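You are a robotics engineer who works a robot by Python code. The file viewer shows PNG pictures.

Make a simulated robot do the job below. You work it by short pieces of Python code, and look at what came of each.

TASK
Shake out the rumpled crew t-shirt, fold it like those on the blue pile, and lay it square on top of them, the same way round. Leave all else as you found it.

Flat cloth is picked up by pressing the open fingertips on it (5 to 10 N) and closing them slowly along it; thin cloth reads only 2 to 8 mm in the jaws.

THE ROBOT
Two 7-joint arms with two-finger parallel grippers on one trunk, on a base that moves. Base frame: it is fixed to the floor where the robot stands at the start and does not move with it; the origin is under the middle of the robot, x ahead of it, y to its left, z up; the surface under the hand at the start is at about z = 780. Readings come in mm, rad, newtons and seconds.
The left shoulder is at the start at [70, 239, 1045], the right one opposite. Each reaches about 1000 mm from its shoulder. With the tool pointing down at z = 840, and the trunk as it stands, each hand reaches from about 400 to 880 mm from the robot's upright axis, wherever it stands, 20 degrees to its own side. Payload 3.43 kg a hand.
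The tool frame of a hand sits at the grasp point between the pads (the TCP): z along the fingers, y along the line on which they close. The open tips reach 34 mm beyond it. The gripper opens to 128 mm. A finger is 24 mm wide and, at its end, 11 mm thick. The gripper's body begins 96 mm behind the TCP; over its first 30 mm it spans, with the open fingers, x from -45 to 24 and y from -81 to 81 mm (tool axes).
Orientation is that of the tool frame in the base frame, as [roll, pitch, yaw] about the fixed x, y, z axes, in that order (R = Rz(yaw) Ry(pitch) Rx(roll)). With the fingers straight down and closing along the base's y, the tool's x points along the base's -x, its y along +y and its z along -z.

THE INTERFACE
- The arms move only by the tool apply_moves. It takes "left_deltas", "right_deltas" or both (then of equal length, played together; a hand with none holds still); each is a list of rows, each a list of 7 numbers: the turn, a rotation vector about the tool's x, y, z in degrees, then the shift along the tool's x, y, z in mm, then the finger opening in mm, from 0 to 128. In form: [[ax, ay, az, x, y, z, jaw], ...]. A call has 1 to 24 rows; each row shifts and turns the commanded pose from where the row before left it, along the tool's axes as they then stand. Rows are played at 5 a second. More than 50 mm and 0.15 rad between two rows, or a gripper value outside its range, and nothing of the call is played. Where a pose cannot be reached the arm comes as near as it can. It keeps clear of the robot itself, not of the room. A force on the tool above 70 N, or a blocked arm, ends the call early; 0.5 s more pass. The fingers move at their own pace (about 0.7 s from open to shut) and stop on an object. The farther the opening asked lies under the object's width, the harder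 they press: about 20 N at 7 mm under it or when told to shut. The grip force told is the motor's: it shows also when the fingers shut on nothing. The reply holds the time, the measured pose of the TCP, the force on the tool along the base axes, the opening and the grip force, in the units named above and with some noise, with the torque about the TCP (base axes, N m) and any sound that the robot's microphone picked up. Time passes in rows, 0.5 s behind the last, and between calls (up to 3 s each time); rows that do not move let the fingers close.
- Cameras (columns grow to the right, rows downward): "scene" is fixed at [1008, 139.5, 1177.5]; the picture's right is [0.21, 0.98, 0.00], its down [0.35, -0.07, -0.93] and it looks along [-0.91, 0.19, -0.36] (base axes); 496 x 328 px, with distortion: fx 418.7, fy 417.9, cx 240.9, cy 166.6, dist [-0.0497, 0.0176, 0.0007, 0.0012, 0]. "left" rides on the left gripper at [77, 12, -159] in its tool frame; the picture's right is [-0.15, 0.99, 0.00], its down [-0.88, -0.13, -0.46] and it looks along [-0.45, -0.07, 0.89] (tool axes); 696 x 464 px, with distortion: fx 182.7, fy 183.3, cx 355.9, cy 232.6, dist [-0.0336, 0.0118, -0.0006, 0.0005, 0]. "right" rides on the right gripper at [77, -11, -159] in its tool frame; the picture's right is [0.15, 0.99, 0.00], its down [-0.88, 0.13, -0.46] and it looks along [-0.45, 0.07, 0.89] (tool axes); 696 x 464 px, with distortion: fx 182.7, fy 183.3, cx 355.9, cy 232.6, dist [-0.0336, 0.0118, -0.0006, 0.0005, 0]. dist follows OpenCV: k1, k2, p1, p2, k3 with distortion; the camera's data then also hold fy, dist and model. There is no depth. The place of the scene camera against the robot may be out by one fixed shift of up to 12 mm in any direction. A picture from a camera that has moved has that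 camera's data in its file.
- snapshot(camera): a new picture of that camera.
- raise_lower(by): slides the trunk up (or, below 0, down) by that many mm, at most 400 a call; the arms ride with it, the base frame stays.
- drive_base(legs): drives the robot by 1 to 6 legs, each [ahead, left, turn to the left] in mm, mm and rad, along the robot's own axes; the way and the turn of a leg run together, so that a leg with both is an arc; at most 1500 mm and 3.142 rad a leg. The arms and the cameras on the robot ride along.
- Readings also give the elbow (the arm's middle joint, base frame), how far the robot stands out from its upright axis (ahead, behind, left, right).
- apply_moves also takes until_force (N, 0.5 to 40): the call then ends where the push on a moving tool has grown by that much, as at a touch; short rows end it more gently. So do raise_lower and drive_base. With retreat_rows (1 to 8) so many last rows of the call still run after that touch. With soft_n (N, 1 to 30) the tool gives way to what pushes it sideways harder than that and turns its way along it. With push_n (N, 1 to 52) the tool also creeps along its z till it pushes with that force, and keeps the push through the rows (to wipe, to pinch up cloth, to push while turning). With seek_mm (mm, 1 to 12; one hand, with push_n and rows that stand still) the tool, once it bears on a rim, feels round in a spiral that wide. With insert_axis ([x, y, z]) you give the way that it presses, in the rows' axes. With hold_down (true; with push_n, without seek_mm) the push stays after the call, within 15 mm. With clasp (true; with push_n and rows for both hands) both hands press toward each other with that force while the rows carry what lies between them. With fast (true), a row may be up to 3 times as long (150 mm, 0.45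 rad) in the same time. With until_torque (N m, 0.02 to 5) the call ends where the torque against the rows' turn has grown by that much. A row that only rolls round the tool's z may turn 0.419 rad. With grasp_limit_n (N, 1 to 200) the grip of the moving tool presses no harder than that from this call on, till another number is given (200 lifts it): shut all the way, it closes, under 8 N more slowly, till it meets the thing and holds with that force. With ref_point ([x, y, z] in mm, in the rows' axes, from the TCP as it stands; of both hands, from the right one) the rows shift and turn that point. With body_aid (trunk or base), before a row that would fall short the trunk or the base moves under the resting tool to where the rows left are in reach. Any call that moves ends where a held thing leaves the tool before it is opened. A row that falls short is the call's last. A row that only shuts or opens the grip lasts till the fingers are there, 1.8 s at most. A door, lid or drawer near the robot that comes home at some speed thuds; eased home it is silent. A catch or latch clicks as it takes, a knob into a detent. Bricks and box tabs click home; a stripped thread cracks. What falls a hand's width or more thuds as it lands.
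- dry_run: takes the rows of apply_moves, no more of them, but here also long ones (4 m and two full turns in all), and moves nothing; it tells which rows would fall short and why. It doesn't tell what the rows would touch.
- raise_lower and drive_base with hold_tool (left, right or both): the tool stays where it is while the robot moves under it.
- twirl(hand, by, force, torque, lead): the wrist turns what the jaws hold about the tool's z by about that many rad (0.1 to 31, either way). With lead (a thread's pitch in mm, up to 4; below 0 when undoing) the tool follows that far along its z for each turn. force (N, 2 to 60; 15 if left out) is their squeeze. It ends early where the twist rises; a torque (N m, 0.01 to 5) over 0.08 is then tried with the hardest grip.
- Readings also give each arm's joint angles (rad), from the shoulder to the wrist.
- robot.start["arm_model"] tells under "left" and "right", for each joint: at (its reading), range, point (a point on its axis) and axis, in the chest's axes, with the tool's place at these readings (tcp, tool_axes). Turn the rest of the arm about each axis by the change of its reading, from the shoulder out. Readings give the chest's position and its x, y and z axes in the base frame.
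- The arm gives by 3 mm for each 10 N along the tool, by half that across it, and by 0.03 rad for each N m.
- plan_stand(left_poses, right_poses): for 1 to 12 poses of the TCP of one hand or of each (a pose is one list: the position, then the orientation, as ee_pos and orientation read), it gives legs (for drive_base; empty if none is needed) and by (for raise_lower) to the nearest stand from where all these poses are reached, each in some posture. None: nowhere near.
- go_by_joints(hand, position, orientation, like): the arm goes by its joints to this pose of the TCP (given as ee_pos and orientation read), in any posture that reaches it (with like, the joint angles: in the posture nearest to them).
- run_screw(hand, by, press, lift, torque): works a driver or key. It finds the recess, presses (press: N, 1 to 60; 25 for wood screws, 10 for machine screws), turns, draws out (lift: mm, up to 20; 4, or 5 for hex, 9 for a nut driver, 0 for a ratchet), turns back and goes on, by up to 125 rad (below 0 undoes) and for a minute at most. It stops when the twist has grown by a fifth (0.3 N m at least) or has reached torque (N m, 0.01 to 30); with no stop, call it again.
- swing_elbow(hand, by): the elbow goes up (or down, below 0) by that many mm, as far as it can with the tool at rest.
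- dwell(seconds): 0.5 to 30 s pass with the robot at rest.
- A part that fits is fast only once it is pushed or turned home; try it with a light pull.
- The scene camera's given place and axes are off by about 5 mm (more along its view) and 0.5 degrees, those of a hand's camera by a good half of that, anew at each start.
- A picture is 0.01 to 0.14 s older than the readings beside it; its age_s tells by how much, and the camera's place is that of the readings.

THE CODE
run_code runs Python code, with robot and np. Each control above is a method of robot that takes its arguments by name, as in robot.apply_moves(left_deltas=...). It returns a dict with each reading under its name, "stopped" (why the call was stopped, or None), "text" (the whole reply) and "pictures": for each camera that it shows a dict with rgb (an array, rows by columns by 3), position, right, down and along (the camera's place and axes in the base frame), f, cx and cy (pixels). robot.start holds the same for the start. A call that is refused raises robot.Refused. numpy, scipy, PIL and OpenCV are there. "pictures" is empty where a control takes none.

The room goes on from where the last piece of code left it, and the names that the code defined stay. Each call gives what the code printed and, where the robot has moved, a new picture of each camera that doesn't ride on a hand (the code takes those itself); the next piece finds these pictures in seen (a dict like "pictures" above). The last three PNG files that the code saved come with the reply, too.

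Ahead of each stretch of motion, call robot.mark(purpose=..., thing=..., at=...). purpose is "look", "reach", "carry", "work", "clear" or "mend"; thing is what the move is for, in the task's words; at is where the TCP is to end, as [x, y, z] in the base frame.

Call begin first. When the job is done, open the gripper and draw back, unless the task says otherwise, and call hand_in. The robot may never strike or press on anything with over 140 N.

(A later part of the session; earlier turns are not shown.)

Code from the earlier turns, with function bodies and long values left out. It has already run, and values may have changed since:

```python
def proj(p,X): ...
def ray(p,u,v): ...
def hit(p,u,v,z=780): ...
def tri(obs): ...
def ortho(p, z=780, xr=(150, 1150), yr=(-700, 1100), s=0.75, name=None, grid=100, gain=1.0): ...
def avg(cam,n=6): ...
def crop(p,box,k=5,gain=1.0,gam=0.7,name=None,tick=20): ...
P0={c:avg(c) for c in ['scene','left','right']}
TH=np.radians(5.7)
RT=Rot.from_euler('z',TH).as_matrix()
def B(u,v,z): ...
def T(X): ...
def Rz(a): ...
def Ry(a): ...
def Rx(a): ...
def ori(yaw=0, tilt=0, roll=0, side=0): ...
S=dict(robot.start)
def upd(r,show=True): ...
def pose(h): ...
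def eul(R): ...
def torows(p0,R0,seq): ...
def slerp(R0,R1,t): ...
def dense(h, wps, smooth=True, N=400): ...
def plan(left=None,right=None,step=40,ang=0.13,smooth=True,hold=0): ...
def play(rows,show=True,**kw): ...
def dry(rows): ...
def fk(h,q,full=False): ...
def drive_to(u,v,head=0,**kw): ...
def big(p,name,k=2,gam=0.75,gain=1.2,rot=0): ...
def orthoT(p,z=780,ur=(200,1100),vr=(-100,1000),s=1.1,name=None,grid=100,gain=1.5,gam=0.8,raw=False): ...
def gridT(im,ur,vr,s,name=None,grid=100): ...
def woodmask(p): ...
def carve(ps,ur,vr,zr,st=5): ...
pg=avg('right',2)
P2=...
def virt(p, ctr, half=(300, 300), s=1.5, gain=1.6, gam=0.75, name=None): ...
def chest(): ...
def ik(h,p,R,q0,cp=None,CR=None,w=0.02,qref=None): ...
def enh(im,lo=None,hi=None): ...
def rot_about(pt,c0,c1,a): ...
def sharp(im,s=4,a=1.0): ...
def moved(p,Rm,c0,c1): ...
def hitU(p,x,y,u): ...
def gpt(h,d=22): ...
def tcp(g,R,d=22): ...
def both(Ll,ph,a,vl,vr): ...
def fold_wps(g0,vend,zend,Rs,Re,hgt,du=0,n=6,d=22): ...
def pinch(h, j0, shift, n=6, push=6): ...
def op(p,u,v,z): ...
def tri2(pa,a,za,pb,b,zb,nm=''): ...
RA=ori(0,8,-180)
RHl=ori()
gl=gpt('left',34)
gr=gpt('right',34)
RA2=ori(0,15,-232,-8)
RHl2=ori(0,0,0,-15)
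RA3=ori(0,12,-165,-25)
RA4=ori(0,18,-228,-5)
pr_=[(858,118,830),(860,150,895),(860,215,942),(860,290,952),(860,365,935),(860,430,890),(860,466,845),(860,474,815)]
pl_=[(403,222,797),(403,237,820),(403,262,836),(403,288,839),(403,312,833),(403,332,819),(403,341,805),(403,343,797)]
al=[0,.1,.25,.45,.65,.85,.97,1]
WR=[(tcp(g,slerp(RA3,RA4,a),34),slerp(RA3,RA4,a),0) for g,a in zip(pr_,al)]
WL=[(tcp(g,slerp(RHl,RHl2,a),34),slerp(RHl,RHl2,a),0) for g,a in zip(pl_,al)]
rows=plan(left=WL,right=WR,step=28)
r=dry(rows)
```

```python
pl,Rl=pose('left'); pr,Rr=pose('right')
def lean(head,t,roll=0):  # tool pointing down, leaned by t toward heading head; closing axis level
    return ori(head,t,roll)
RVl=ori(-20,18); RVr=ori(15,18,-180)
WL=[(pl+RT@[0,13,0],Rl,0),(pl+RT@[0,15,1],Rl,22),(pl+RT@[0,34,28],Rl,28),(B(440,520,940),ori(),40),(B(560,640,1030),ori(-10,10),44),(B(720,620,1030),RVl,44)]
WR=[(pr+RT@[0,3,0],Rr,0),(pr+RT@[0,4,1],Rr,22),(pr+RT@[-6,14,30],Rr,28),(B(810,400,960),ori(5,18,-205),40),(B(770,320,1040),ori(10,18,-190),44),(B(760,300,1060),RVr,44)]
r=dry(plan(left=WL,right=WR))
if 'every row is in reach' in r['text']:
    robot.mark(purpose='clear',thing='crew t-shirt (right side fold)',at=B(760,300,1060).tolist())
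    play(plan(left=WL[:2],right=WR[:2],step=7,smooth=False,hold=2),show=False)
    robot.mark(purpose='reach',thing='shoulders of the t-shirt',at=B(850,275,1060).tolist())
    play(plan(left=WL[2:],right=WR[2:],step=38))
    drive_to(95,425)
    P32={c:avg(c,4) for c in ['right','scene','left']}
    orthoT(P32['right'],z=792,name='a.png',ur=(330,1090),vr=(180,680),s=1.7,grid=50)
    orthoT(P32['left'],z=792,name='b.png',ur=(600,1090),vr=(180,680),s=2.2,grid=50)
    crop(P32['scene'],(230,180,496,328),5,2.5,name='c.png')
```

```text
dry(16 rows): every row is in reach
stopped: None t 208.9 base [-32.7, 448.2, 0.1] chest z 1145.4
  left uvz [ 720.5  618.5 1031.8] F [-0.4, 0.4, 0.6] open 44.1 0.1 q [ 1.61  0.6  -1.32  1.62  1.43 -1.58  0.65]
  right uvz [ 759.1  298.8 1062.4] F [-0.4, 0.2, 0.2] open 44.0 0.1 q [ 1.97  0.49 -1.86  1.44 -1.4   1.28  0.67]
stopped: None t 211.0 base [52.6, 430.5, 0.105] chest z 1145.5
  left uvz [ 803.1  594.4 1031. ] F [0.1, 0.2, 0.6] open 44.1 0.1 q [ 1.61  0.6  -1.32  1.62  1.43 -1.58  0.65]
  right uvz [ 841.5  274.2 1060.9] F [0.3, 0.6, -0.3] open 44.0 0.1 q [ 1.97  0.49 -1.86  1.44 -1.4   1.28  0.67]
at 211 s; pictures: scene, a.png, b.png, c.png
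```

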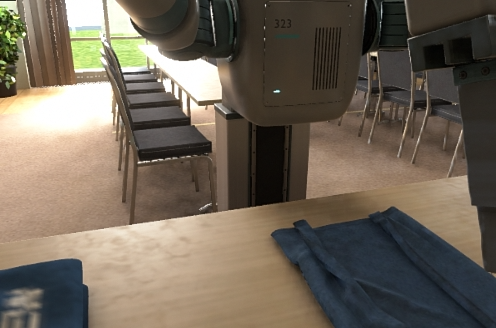

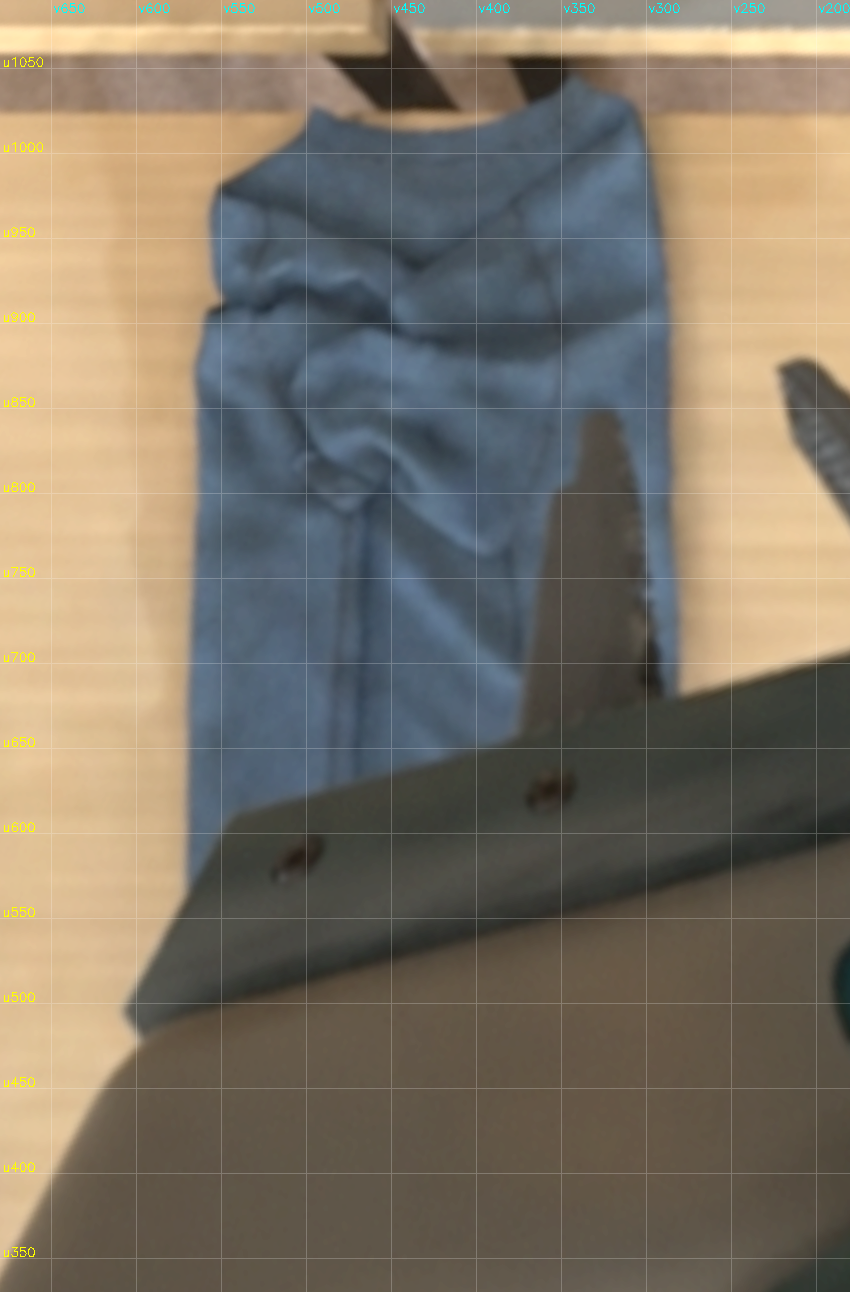

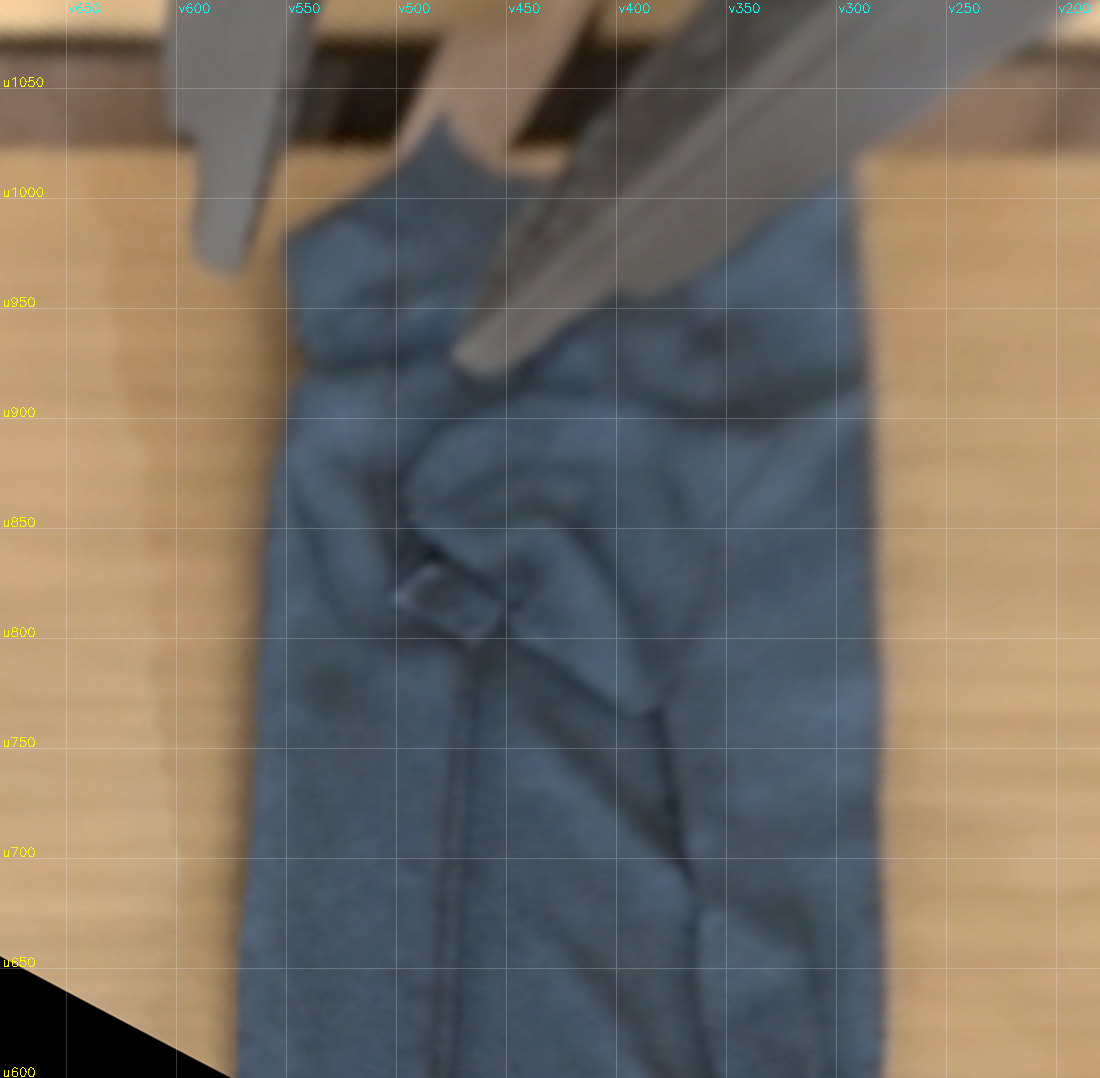

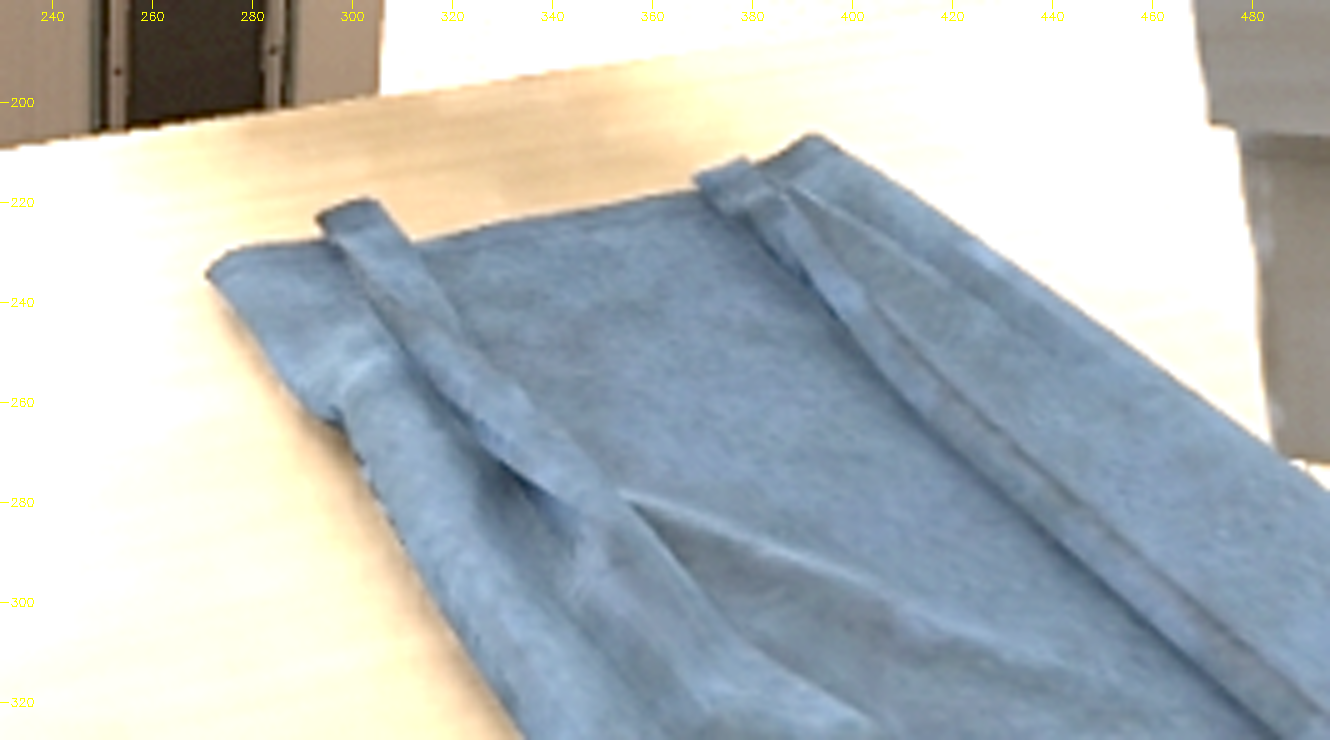

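```python
RCl=ori(-40,35,0); RCr=ori(55,42,-180)
def hd(a): return np.array([np.cos(np.radians(a)),np.sin(np.radians(a)),0])
cl=np.array([981,551,0.])-22*hd(50)+6*hd(-40); cr=np.array([1026,306,0.])-22*hd(-35)+6*hd(55)
Z=lambda z:np.array([0,0,z])
for RCr in (ori(55,38,-180),ori(52,42,-180),ori(45,45,-180)):
    r2=dry(plan(left=[(tcp(cl+Z(835),RCl,34),RCl,40),(tcp(cl+Z(790),RCl,34),),(tcp(cl+Z(800)+[40,0,0],RCl,34),)],right=[(tcp(cr+Z(835),RCr,34),RCr,40),(tcp(cr+Z(790),RCr,34),),(tcp(cr+Z(800)+[5,0,0],RCr,34),)]))
    if 'every row is in reach' in r2['text']:
        robot.mark(purpose='reach',thing='shoulder corners of the t-shirt',at=tcp(cr+Z(790),RCr,34).tolist())
        play(plan(left=[(tcp(cl+Z(835),RCl,34),RCl,40)],right=[(tcp(cr+Z(835),RCr,34),RCr,40)],step=35))
        P33={c:avg(c,3) for c in ['right','left']}
        orthoT(P33['right'],z=795,name='a.png',ur=(880,1100),vr=(240,600),s=3.2,grid=20)
        orthoT(P33['left'],z=795,name='b.png',ur=(880,1100),vr=(240,600),s=3.2,grid=20)
        break
```

```text
dry(10 rows): every row is in reach
stopped: None t 214.6 base [52.6, 430.5, 0.105] chest z 1146.8
  left uvz [958.  542.1 860.4] F [0.0, -0.3, 0.8] open 41.1 0.0 q [ 1.32  0.4  -1.29  1.09  1.32 -1.   -0.07]
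  right uvz [1001.7  305.2  862.1] F [-0.5, 0.1, -0.2] open 40.2 0.1 q [ 1.43  0.25 -1.5   0.57 -1.21  0.96 -0.81]
at 215 s; pictures: scene, a.png, b.png
```

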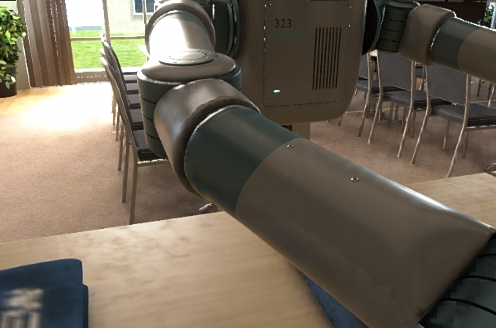

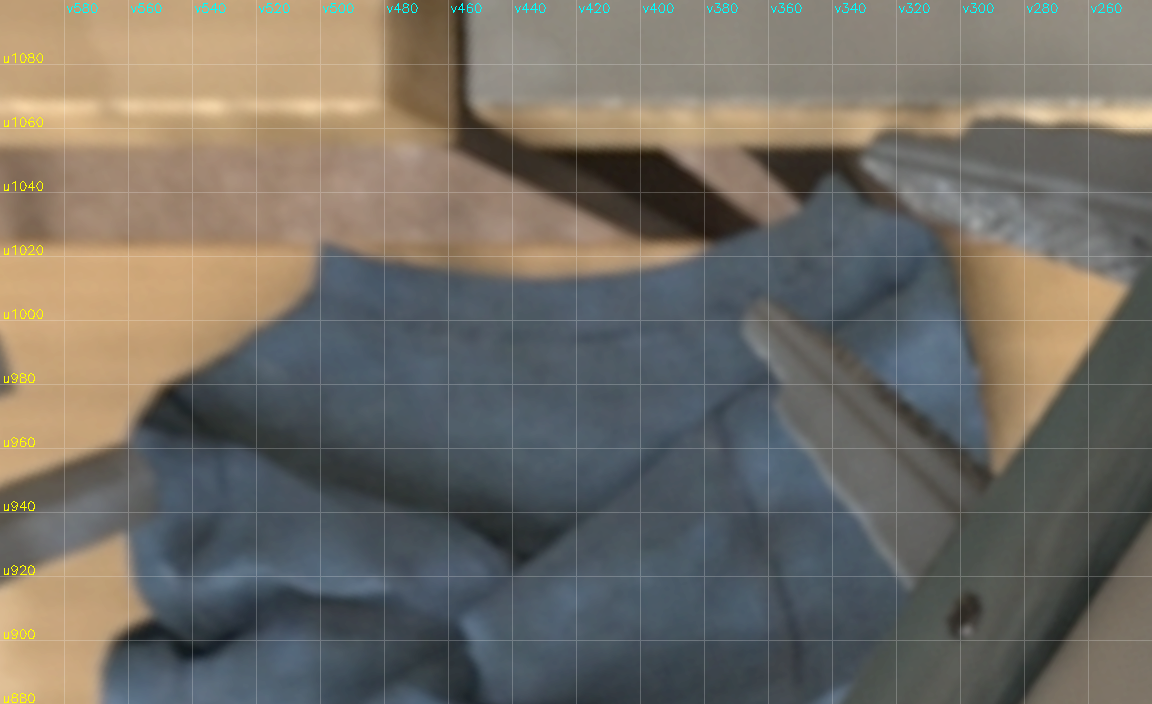

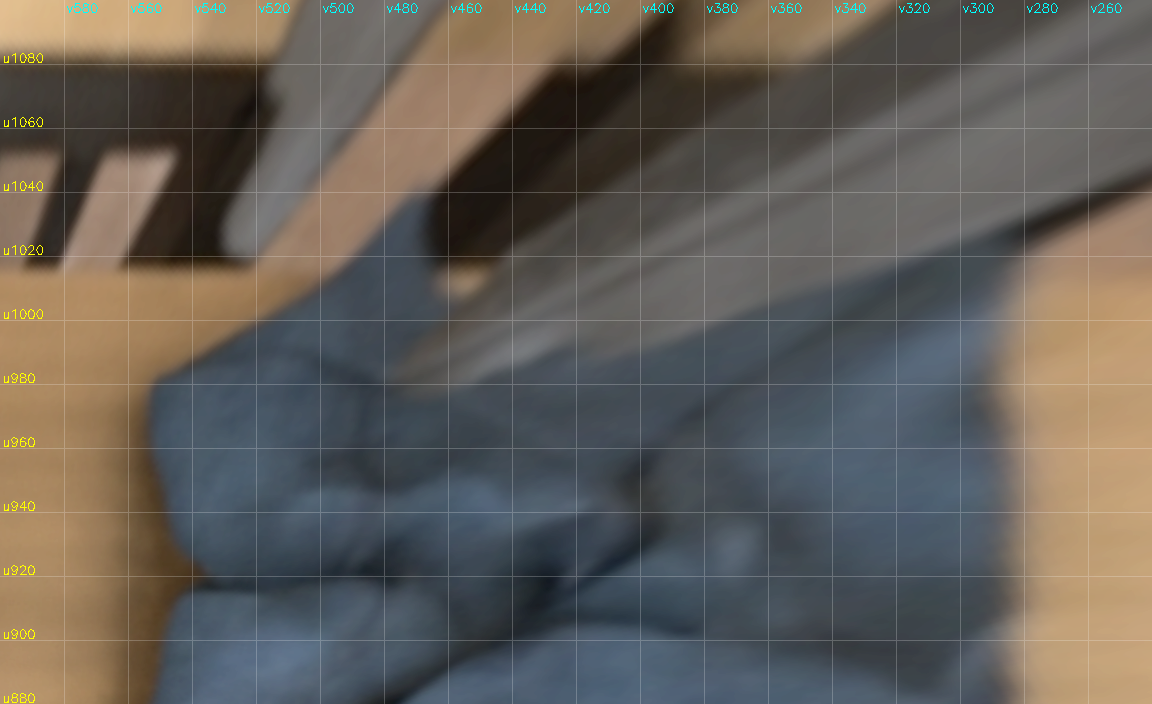

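```python
cr=np.array([1026,308,0.])-22*hd(-35)+6*hd(55)
robot.mark(purpose='reach',thing='shoulder corners of the t-shirt',at=tcp(cr+Z(790),RCr,34).tolist())
play(plan(left=[(tcp(cl+Z(803),RCl,34),RCl,40)],right=[(tcp(cr+Z(803),RCr,34),RCr,40)],step=12),show=False)
r1=play(plan(left=[(tcp(cl+Z(780),RCl,34),RCl,40)],step=4),until_force=4)
r2=play(plan(right=[(tcp(cr+Z(780),RCr,34),RCr,40)],step=4),until_force=4)
print(gpt('left',34),gpt('right',34))
def pinch_rows(h,j0,shift,n=6):
    p,R=pose(h); s=R.T@(RT@np.array(shift,float))/n; dn=R.T@np.array([0,0,-1.0])
    js=np.linspace(j0,0,n+1)[1:]
    return [[0,0,0,*map(float,dn),float(j0)]]+[[0,0,0,*map(float,s),float(j)] for j in js]+[[0,0,0,0,0,0,0]]*2
if r1['stopped'] and r2['stopped']:
    play({'left':pinch_rows('left',40,-15*hd(50)+Z(-1)),'right':pinch_rows('right',40,-15*hd(-35)+Z(-1))},grasp_limit_n=30)
    P34={c:avg(c,3) for c in ['right','left']}
    crop(P34['left'],(250,130,470,290),4,1.8,name='a.png');crop(P34['right'],(250,130,470,290),4,1.8,name='b.png')
```

```text
stopped: stopped in row 7 (left hand): the force on the tool changed by as much as was asked; the commanded pose now lies on the row's line, as far along as the tool got t 217.7 base [52.6, 430.5, 0.105] chest z 1146.8
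  left uvz [955.6 543.3 819.2] F [0.5, 0.1, 1.7] open 40.1 0.1 q [ 1.26  0.39 -1.29  1.05  1.3  -0.95 -0.1 ]
  right uvz [998.3 310.2 830.1] F [-0.3, 0.2, 0.2] open 40.2 0.1 q [ 1.39  0.24 -1.5   0.55 -1.21  0.93 -0.84]
stopped: stopped in row 7 (right hand): the force on the tool changed by as much as was asked; the commanded pose now lies on the row's line, as far along as the tool got t 219.6 base [52.6, 430.5, 0.105] chest z 1147.4
  left uvz [955.2 543.2 819.2] F [0.4, 0.2, 2.2] open 40.1 0.0 q [ 1.26  0.39 -1.29  1.05  1.3  -0.95 -0.1 ]
  right uvz [999.  308.1 818. ] F [1.3, 0.4, 2.5] open 39.9 0.1 q [ 1.37  0.22 -1.48  0.5  -1.2   0.93 -0.88]
[970.11617403 530.76578314 791.31268381] [1011.01235828  325.42596637  791.3084697 ]
stopped: None t 221.4 base [52.6, 430.5, 0.105] chest z 1147.5
  left uvz [945.1 532.2 819.4] F [0.8, 0.4, 3.3] open 6.1 2.9 q [ 1.25  0.4  -1.3   1.11  1.26 -0.95 -0.04]
  right uvz [985.6 317.6 818. ] F [1.1, 0.2, 3.6] open 4.2 20.3 q [ 1.37  0.28 -1.52  0.66 -1.24  0.87 -0.76]
at 221 s; pictures: scene, a.png, b.png
```

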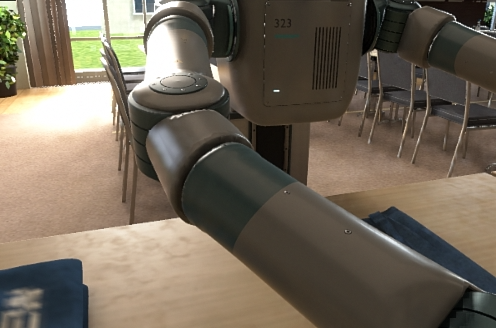

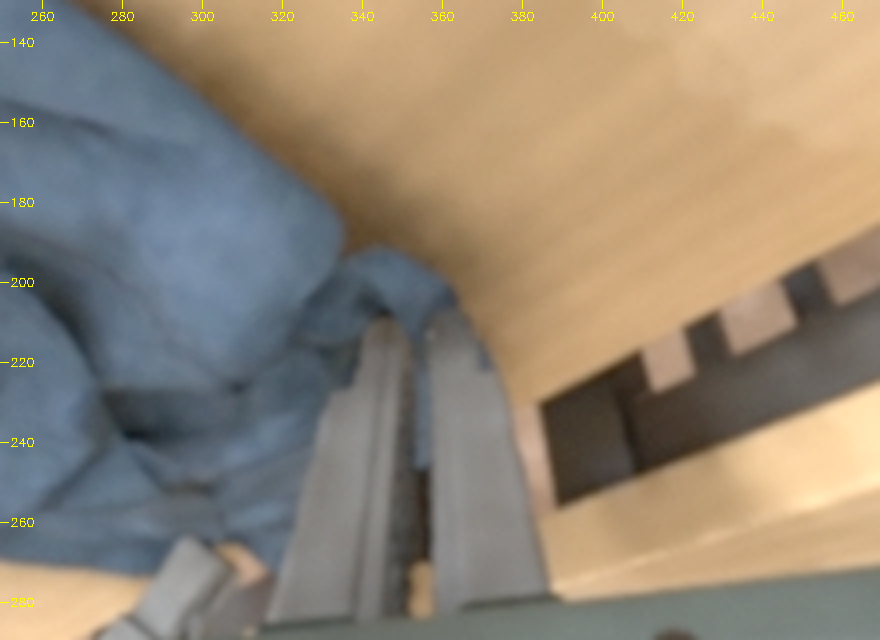

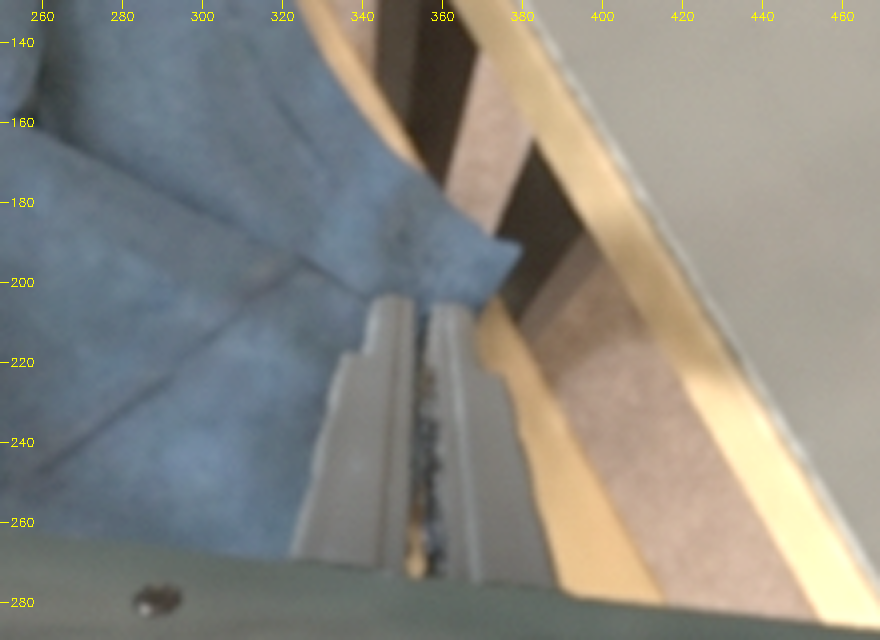

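```python
gl=gpt('left',34); gr=gpt('right',34); print(gl,gr)
WL=[(tcp(gl+[15,2,12],RCl,34),RCl,0),(tcp(gl+[48,5,26],RCl,34),RCl,0)]
WR=[(tcp(gr+[3,-2,12],RCr,34),RCr,0),(tcp(gr+[8,-5,26],RCr,34),RCr,0)]
rows=plan(left=WL,right=WR,step=16)
r=dry(rows)
if 'every row is in reach' in r['text']:
    robot.mark(purpose='work',thing='crew t-shirt (draw the shoulders level)',at=WL[-1][0].tolist())
    play(rows,grasp_limit_n=35)
    P35={c:avg(c,3) for c in ['right','left','scene']}
    big(P35['left'],'a.png');big(P35['right'],'b.png')
    orthoT(P35['right'],z=795,name='c.png',ur=(750,1100),vr=(240,620),s=3,grid=20)
```

```text
[960.1447044  519.67016446 791.57115769] [997.64599981 334.76704741 791.24486324]
dry(4 rows): every row is in reach
stopped: None t 222.8 base [52.6, 430.5, 0.105] chest z 1146.6
  left uvz [992.6 536.6 842.9] F [-0.1, -0.9, -0.9] open 6.0 2.9 q [ 1.31  0.29 -1.24  0.83  1.36 -0.98 -0.25]
  right uvz [993.2 312.4 842.9] F [0.3, 0.7, -0.1] open 4.1 20.2 q [ 1.4   0.27 -1.51  0.63 -1.23  0.92 -0.77]
at 223 s; pictures: scene, a.png, b.png, c.png
```

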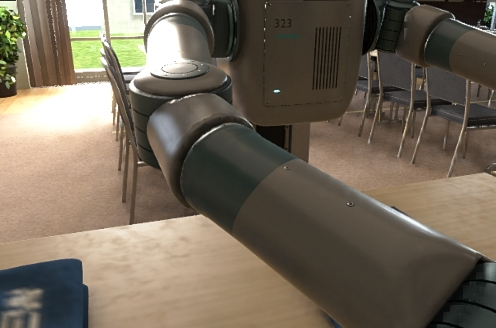

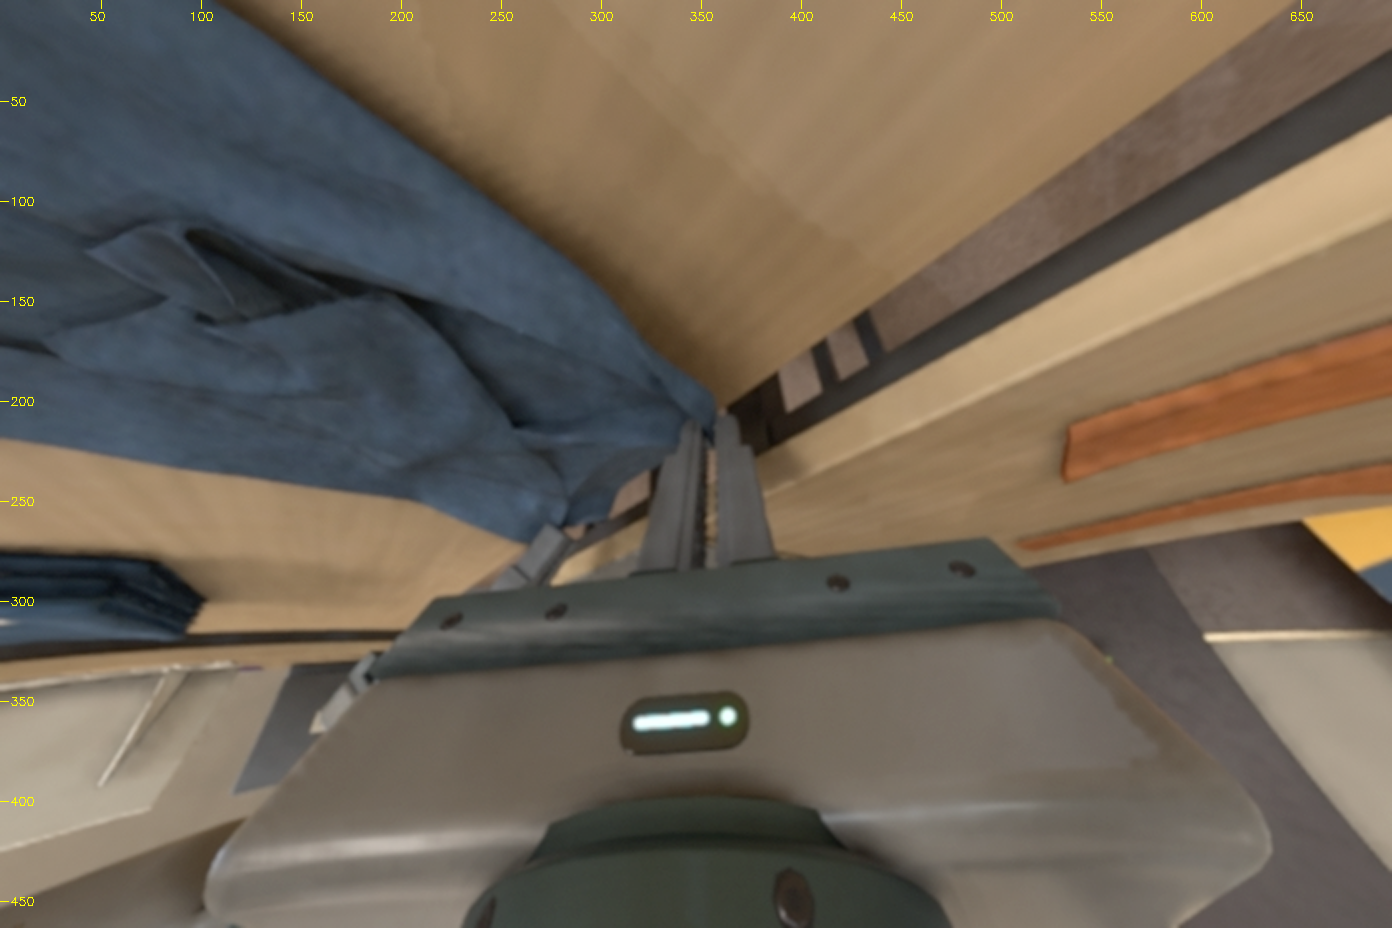

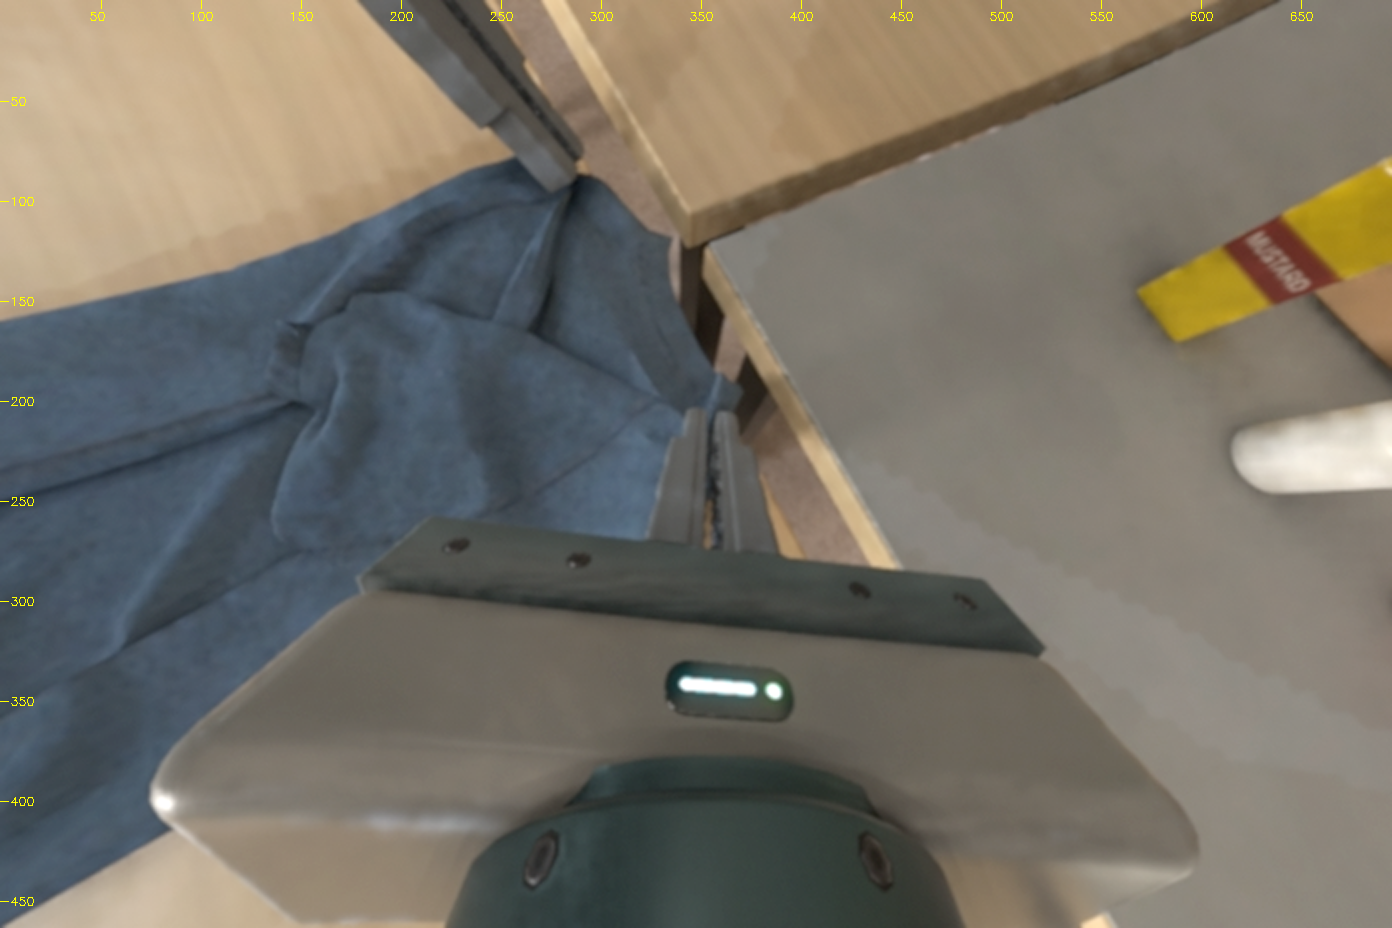

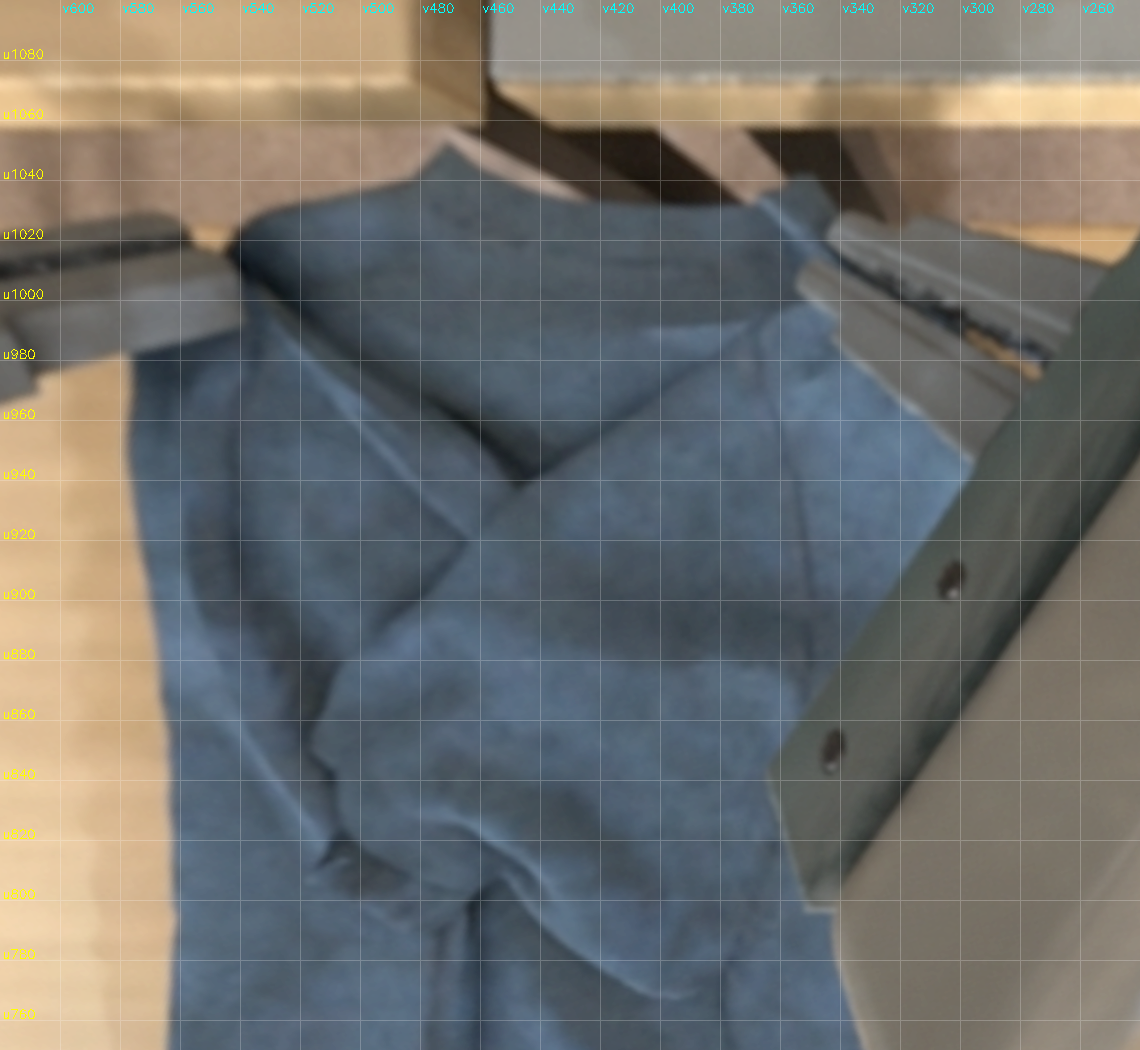

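```python
gl=gpt('left',34); gr=gpt('right',34); print(gl,gr)
REl=ori(0,-8,-135,-14); REr=ori(0,-8,-60,14)
def arc(g0,uend,vend,zend,R0,R1):
    out=[]
    for a,hh in [(.07,.42),(.2,.76),(.38,.96),(.55,1.0),(.72,.86),(.87,.55),(.965,.2),(1,0)]:
        g=np.array([g0[0]+(uend-g0[0])*a,g0[1]+(vend-g0[1])*a,g0[2]+(zend-g0[2])*a+165*hh])
        R=slerp(R0,R1,min(1,a*1.05)); out.append((tcp(g,R,34),R,0))
    return out
WL=arc(gl,400,gl[1]+6,812,RCl,REl); WR=arc(gr,400,gr[1]+2,812,RCr,REr)
rows=plan(left=WL,right=WR,step=44)
r=dry(rows)
for h,W in(('left',WL),('right',WR)):
    q=S[h+'_joint angles']
    for w in W[1::2]:
        q,e1,e2=ik(h,w[0],w[1],q); print(h,q.round(2),round(e1,1))
```

```text
[1007.45736124  524.10357443  814.97366531] [1005.26821654  329.51963244  816.10309576]
dry(18 rows): left hand would fall short: row 17, 18 (row 17: joint 4 at its end (1 is at the shoulder); short by 18.0 mm and 0.035 rad; the last pose is in reach with the trunk moved by 100.0 mm; with body_aid the robot looks for a place from which the rows are in reach)
right hand would fall short: row 17, 18 (row 17: joint 4 at its end (1 is at the shoulder); short by 21.0 mm and 0.017 rad; the last pose is in reach with the trunk moved by 100.0 mm; with body_aid the robot looks for a place from which the rows are in reach)
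left [ 1.42  0.54 -1.23  1.38  1.47 -1.24 -0.27] 0.0
left [ 1.46  0.74 -1.2   1.94  1.69 -1.44 -0.48] 0.0
left [ 1.38  0.77 -1.29  2.41  1.68 -1.47 -0.61] 0.0
left [ 1.2   0.73 -1.45  2.5   1.47 -1.45 -0.65] 11.4
right [ 1.6   0.55 -1.57  1.29 -1.3   1.05 -0.53] 0.0
right [ 1.73  0.74 -1.58  1.91 -1.28  1.21 -0.49] 0.0
right [ 1.68  0.74 -1.65  2.41 -1.43  1.21 -0.38] 0.0
right [ 1.47  0.67 -1.76  2.5  -1.69  1.22 -0.29] 10.0
at 223 s; pictures: scene
```

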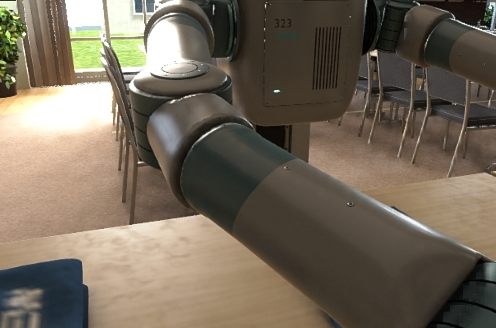

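```python
def wp(g,R): return (tcp(np.array(g,float),R,34),R,0)
REl=ori(0,0,-135,-12); REr=ori(0,0,-60,12)
WL=[wp((985,gl[1],875),slerp(RCl,REl,.1)),wp((925,gl[1]+1,945),slerp(RCl,REl,.28))]
WR=[wp((983,gr[1],875),slerp(RCr,REr,.1)),wp((923,gr[1],945),slerp(RCr,REr,.28))]
rows=plan(left=WL,right=WR,step=35)
r=dry(rows)
if 'every row is in reach' in r['text']:
    robot.mark(purpose='work',thing='crew t-shirt (fold the top half over onto the hem)',at=wp((400,gr[1],812),REr)[0].tolist())
    r=play(rows)
    if not r['stopped']:
        bu=T(S['robot x, y, heading'][:2]+[0]); r=drive_to(bu[0]-150,bu[1],np.degrees(S['robot x, y, heading'][2]-TH))
    if not r['stopped']:
        pts=[(680,975,.45),(575,955,.68),(480,902,.88),(422,848,.98),(402,814,1)]
        WL=[wp((u,526+3*a,z),slerp(RCl,REl,a)) for u,z,a in pts]; WR=[wp((u,330+2*a,z),slerp(RCr,REr,a)) for u,z,a in pts]
        rows=plan(left=WL,right=WR,step=44); r=dry(rows)
        if 'every row is in reach' in r['text']:
            play(rows)
            P36={c:avg(c,3) for c in ['right','left','scene']}
            orthoT(P36['left'],z=803,name='a.png',ur=(300,760),vr=(220,660),s=2.3,grid=20)
            orthoT(P36['right'],z=803,name='b.png',ur=(300,760),vr=(220,660),s=2.3,grid=20)
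            crop(P36['scene'],(230,180,496,328),5,2.5,name='c.png')
```

```text
dry(5 rows): every row is in reach
stopped: None t 225.1 base [52.6, 430.5, 0.105] chest z 1147.1
  left uvz [914.7 536.3 974.7] F [0.8, 0.2, -0.6] open 5.6 2.3 q [ 1.45  0.44 -1.23  1.18  1.48 -1.28 -0.49]
  right uvz [916.2 313.9 972.4] F [0.5, 0.6, -0.5] open 4.0 20.2 q [ 1.61  0.44 -1.56  1.07 -1.28  1.13 -0.72]
stopped: None t 227.4 base [-98.9, 418.2, 0.108] chest z 1147.4
  left uvz [763.2 539.4 974.4] F [-0.3, -0.6, -0.1] open 5.6 2.4 q [ 1.45  0.44 -1.23  1.18  1.48 -1.28 -0.49]
  right uvz [765.7 317.5 972.9] F [-0.1, 1.1, 0.0] open 4.0 20.2 q [ 1.61  0.44 -1.56  1.08 -1.28  1.13 -0.72]
dry(12 rows): every row is in reach
stopped: None t 231.2 base [-98.8, 418.2, 0.108] chest z 1149.6
  left uvz [399.1 537.1 849. ] F [0.1, -0.3, -0.4] open 4.0 19.9 q [ 1.26  0.7  -1.41  2.26  1.37 -1.48 -0.84]
  right uvz [402.9 324.  844.1] F [0.7, -0.2, -0.3] open 3.7 19.8 q [ 1.56  0.68 -1.79  2.24 -1.73  1.19 -0.51]
at 231 s; pictures: scene, a.png, b.png, c.png
```

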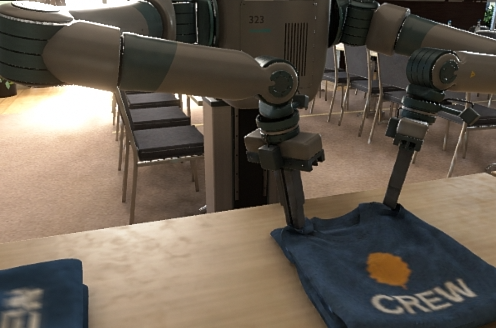

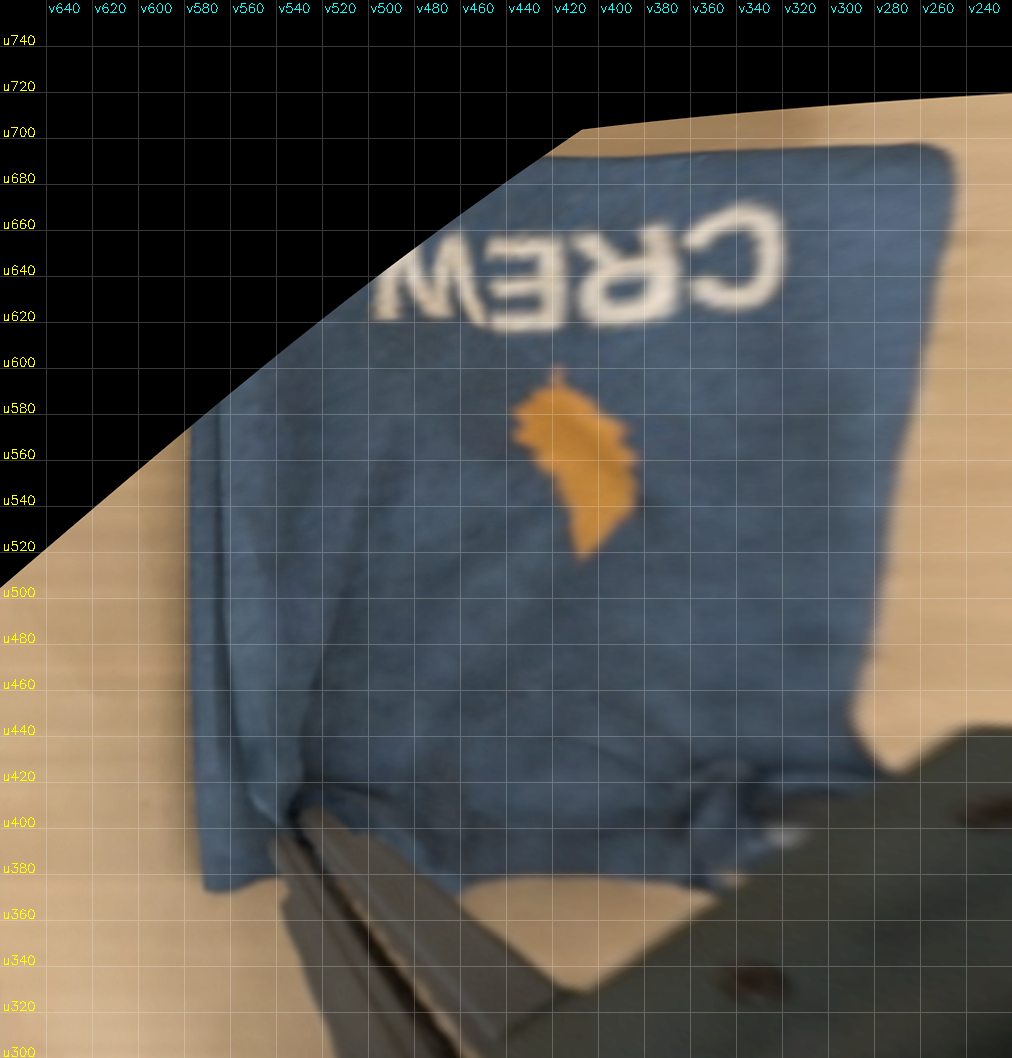

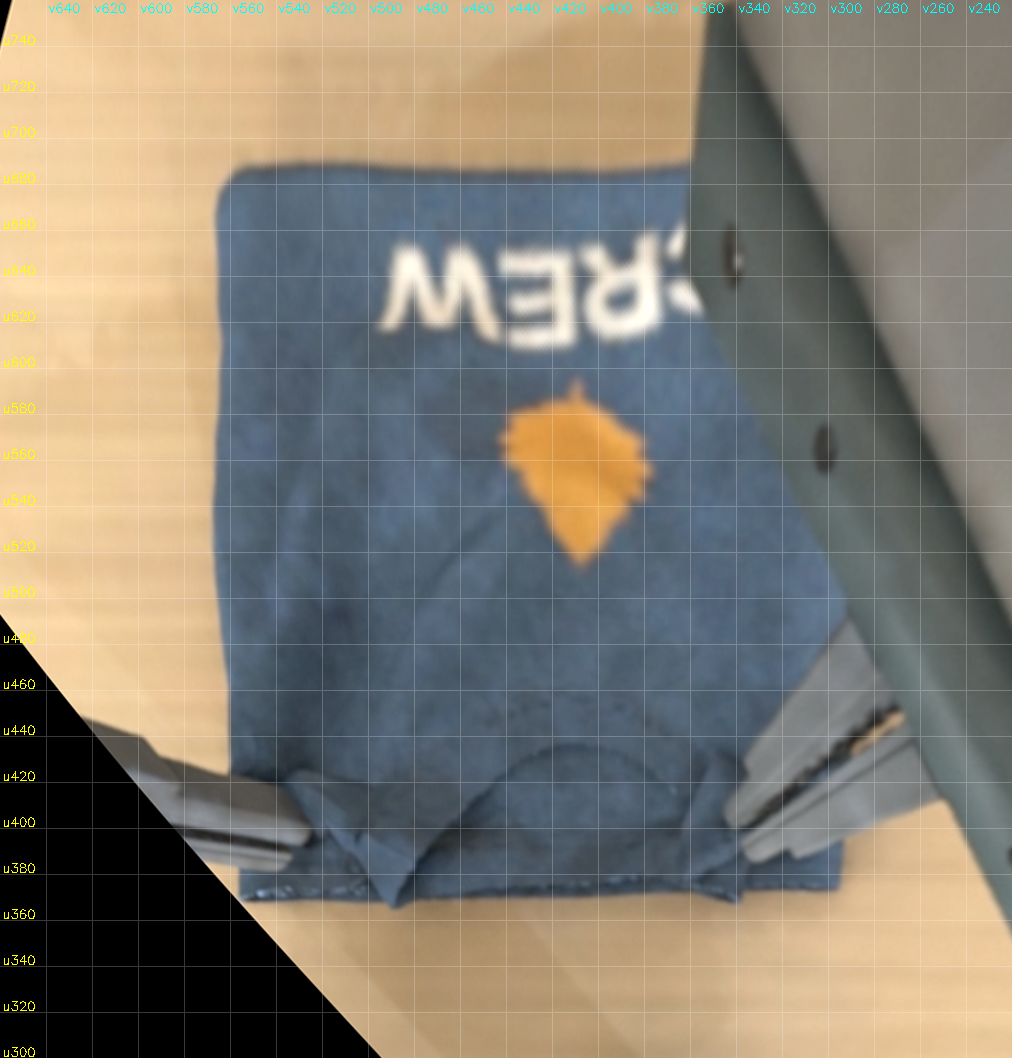

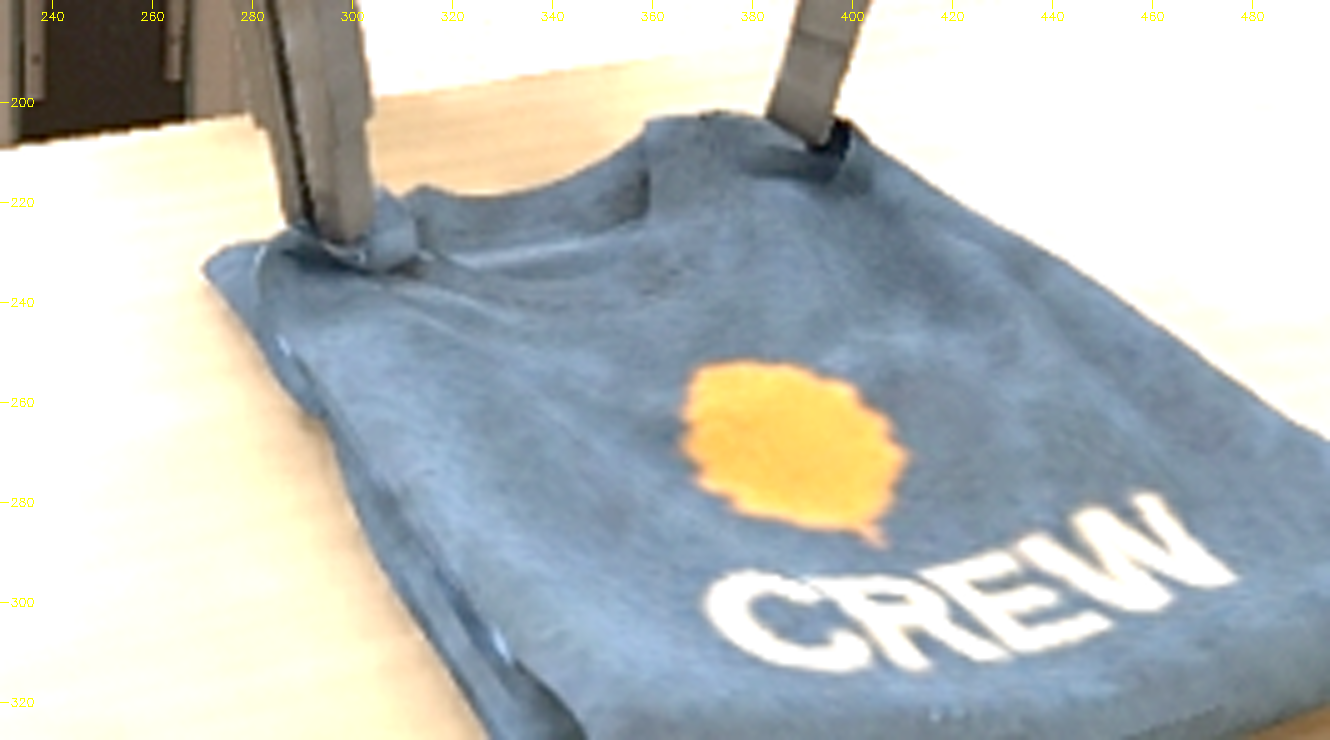

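```python
Lq,Rq=P36['left'],P36['right']
tri2(Lq,(600,418),803,Rq,(595,409),803,'stem')
tri2(Lq,(517,407),803,Rq,(514,407),803,'leaf tip')
tri2(Lq,(622,497),803,Rq,(617,494),803,'W top')
tri2(Lq,(371,460),803,Rq,(366,487),803,'collar tip L')
for z in (790,800,810):
    print(z,T(hit(Lq,*proj(Lq,B(692,410,803)),z)).round(),T(hit(Rq,*proj(Rq,B(686,410,803)),z)).round(),T(hit(P36['scene'],470,327,z)).round())
orthoT(P0['right'],z=823,name='a.png',ur=(400,760),vr=(-420,0),s=2.5,grid=20,gain=1.7)
orthoT(P2['right'],z=823,name='b.png',ur=(400,760),vr=(-420,0),s=2.5,grid=20,gain=1.4)
orthoT(pg,z=823,name='c.png',ur=(400,760),vr=(-420,0),s=2.5,grid=20,gain=1.4);
```

```text
stem [605. 411. 796.] [[-0.9, 0.3], [0.4, 0.4]]
leaf tip [516. 407. 802.] [[-1.1, 0.3], [0.6, 0.8]]
W top [623. 496. 800.] [[-2.5, 1.5], [0.9, 0.7]]
collar tip L [371. 474. 818.] [[-4.1, 3.1], [2.5, 8.3]]
790 [708. 396. 790.] [707. 414. 790.] [703. 452. 790.]
800 [696. 407. 800.] [691. 411. 800.] [711. 441. 800.]
810 [684. 418. 810.] [675. 408. 810.] [719. 430. 810.]
at 231 s; pictures: a.png, b.png, c.png
```

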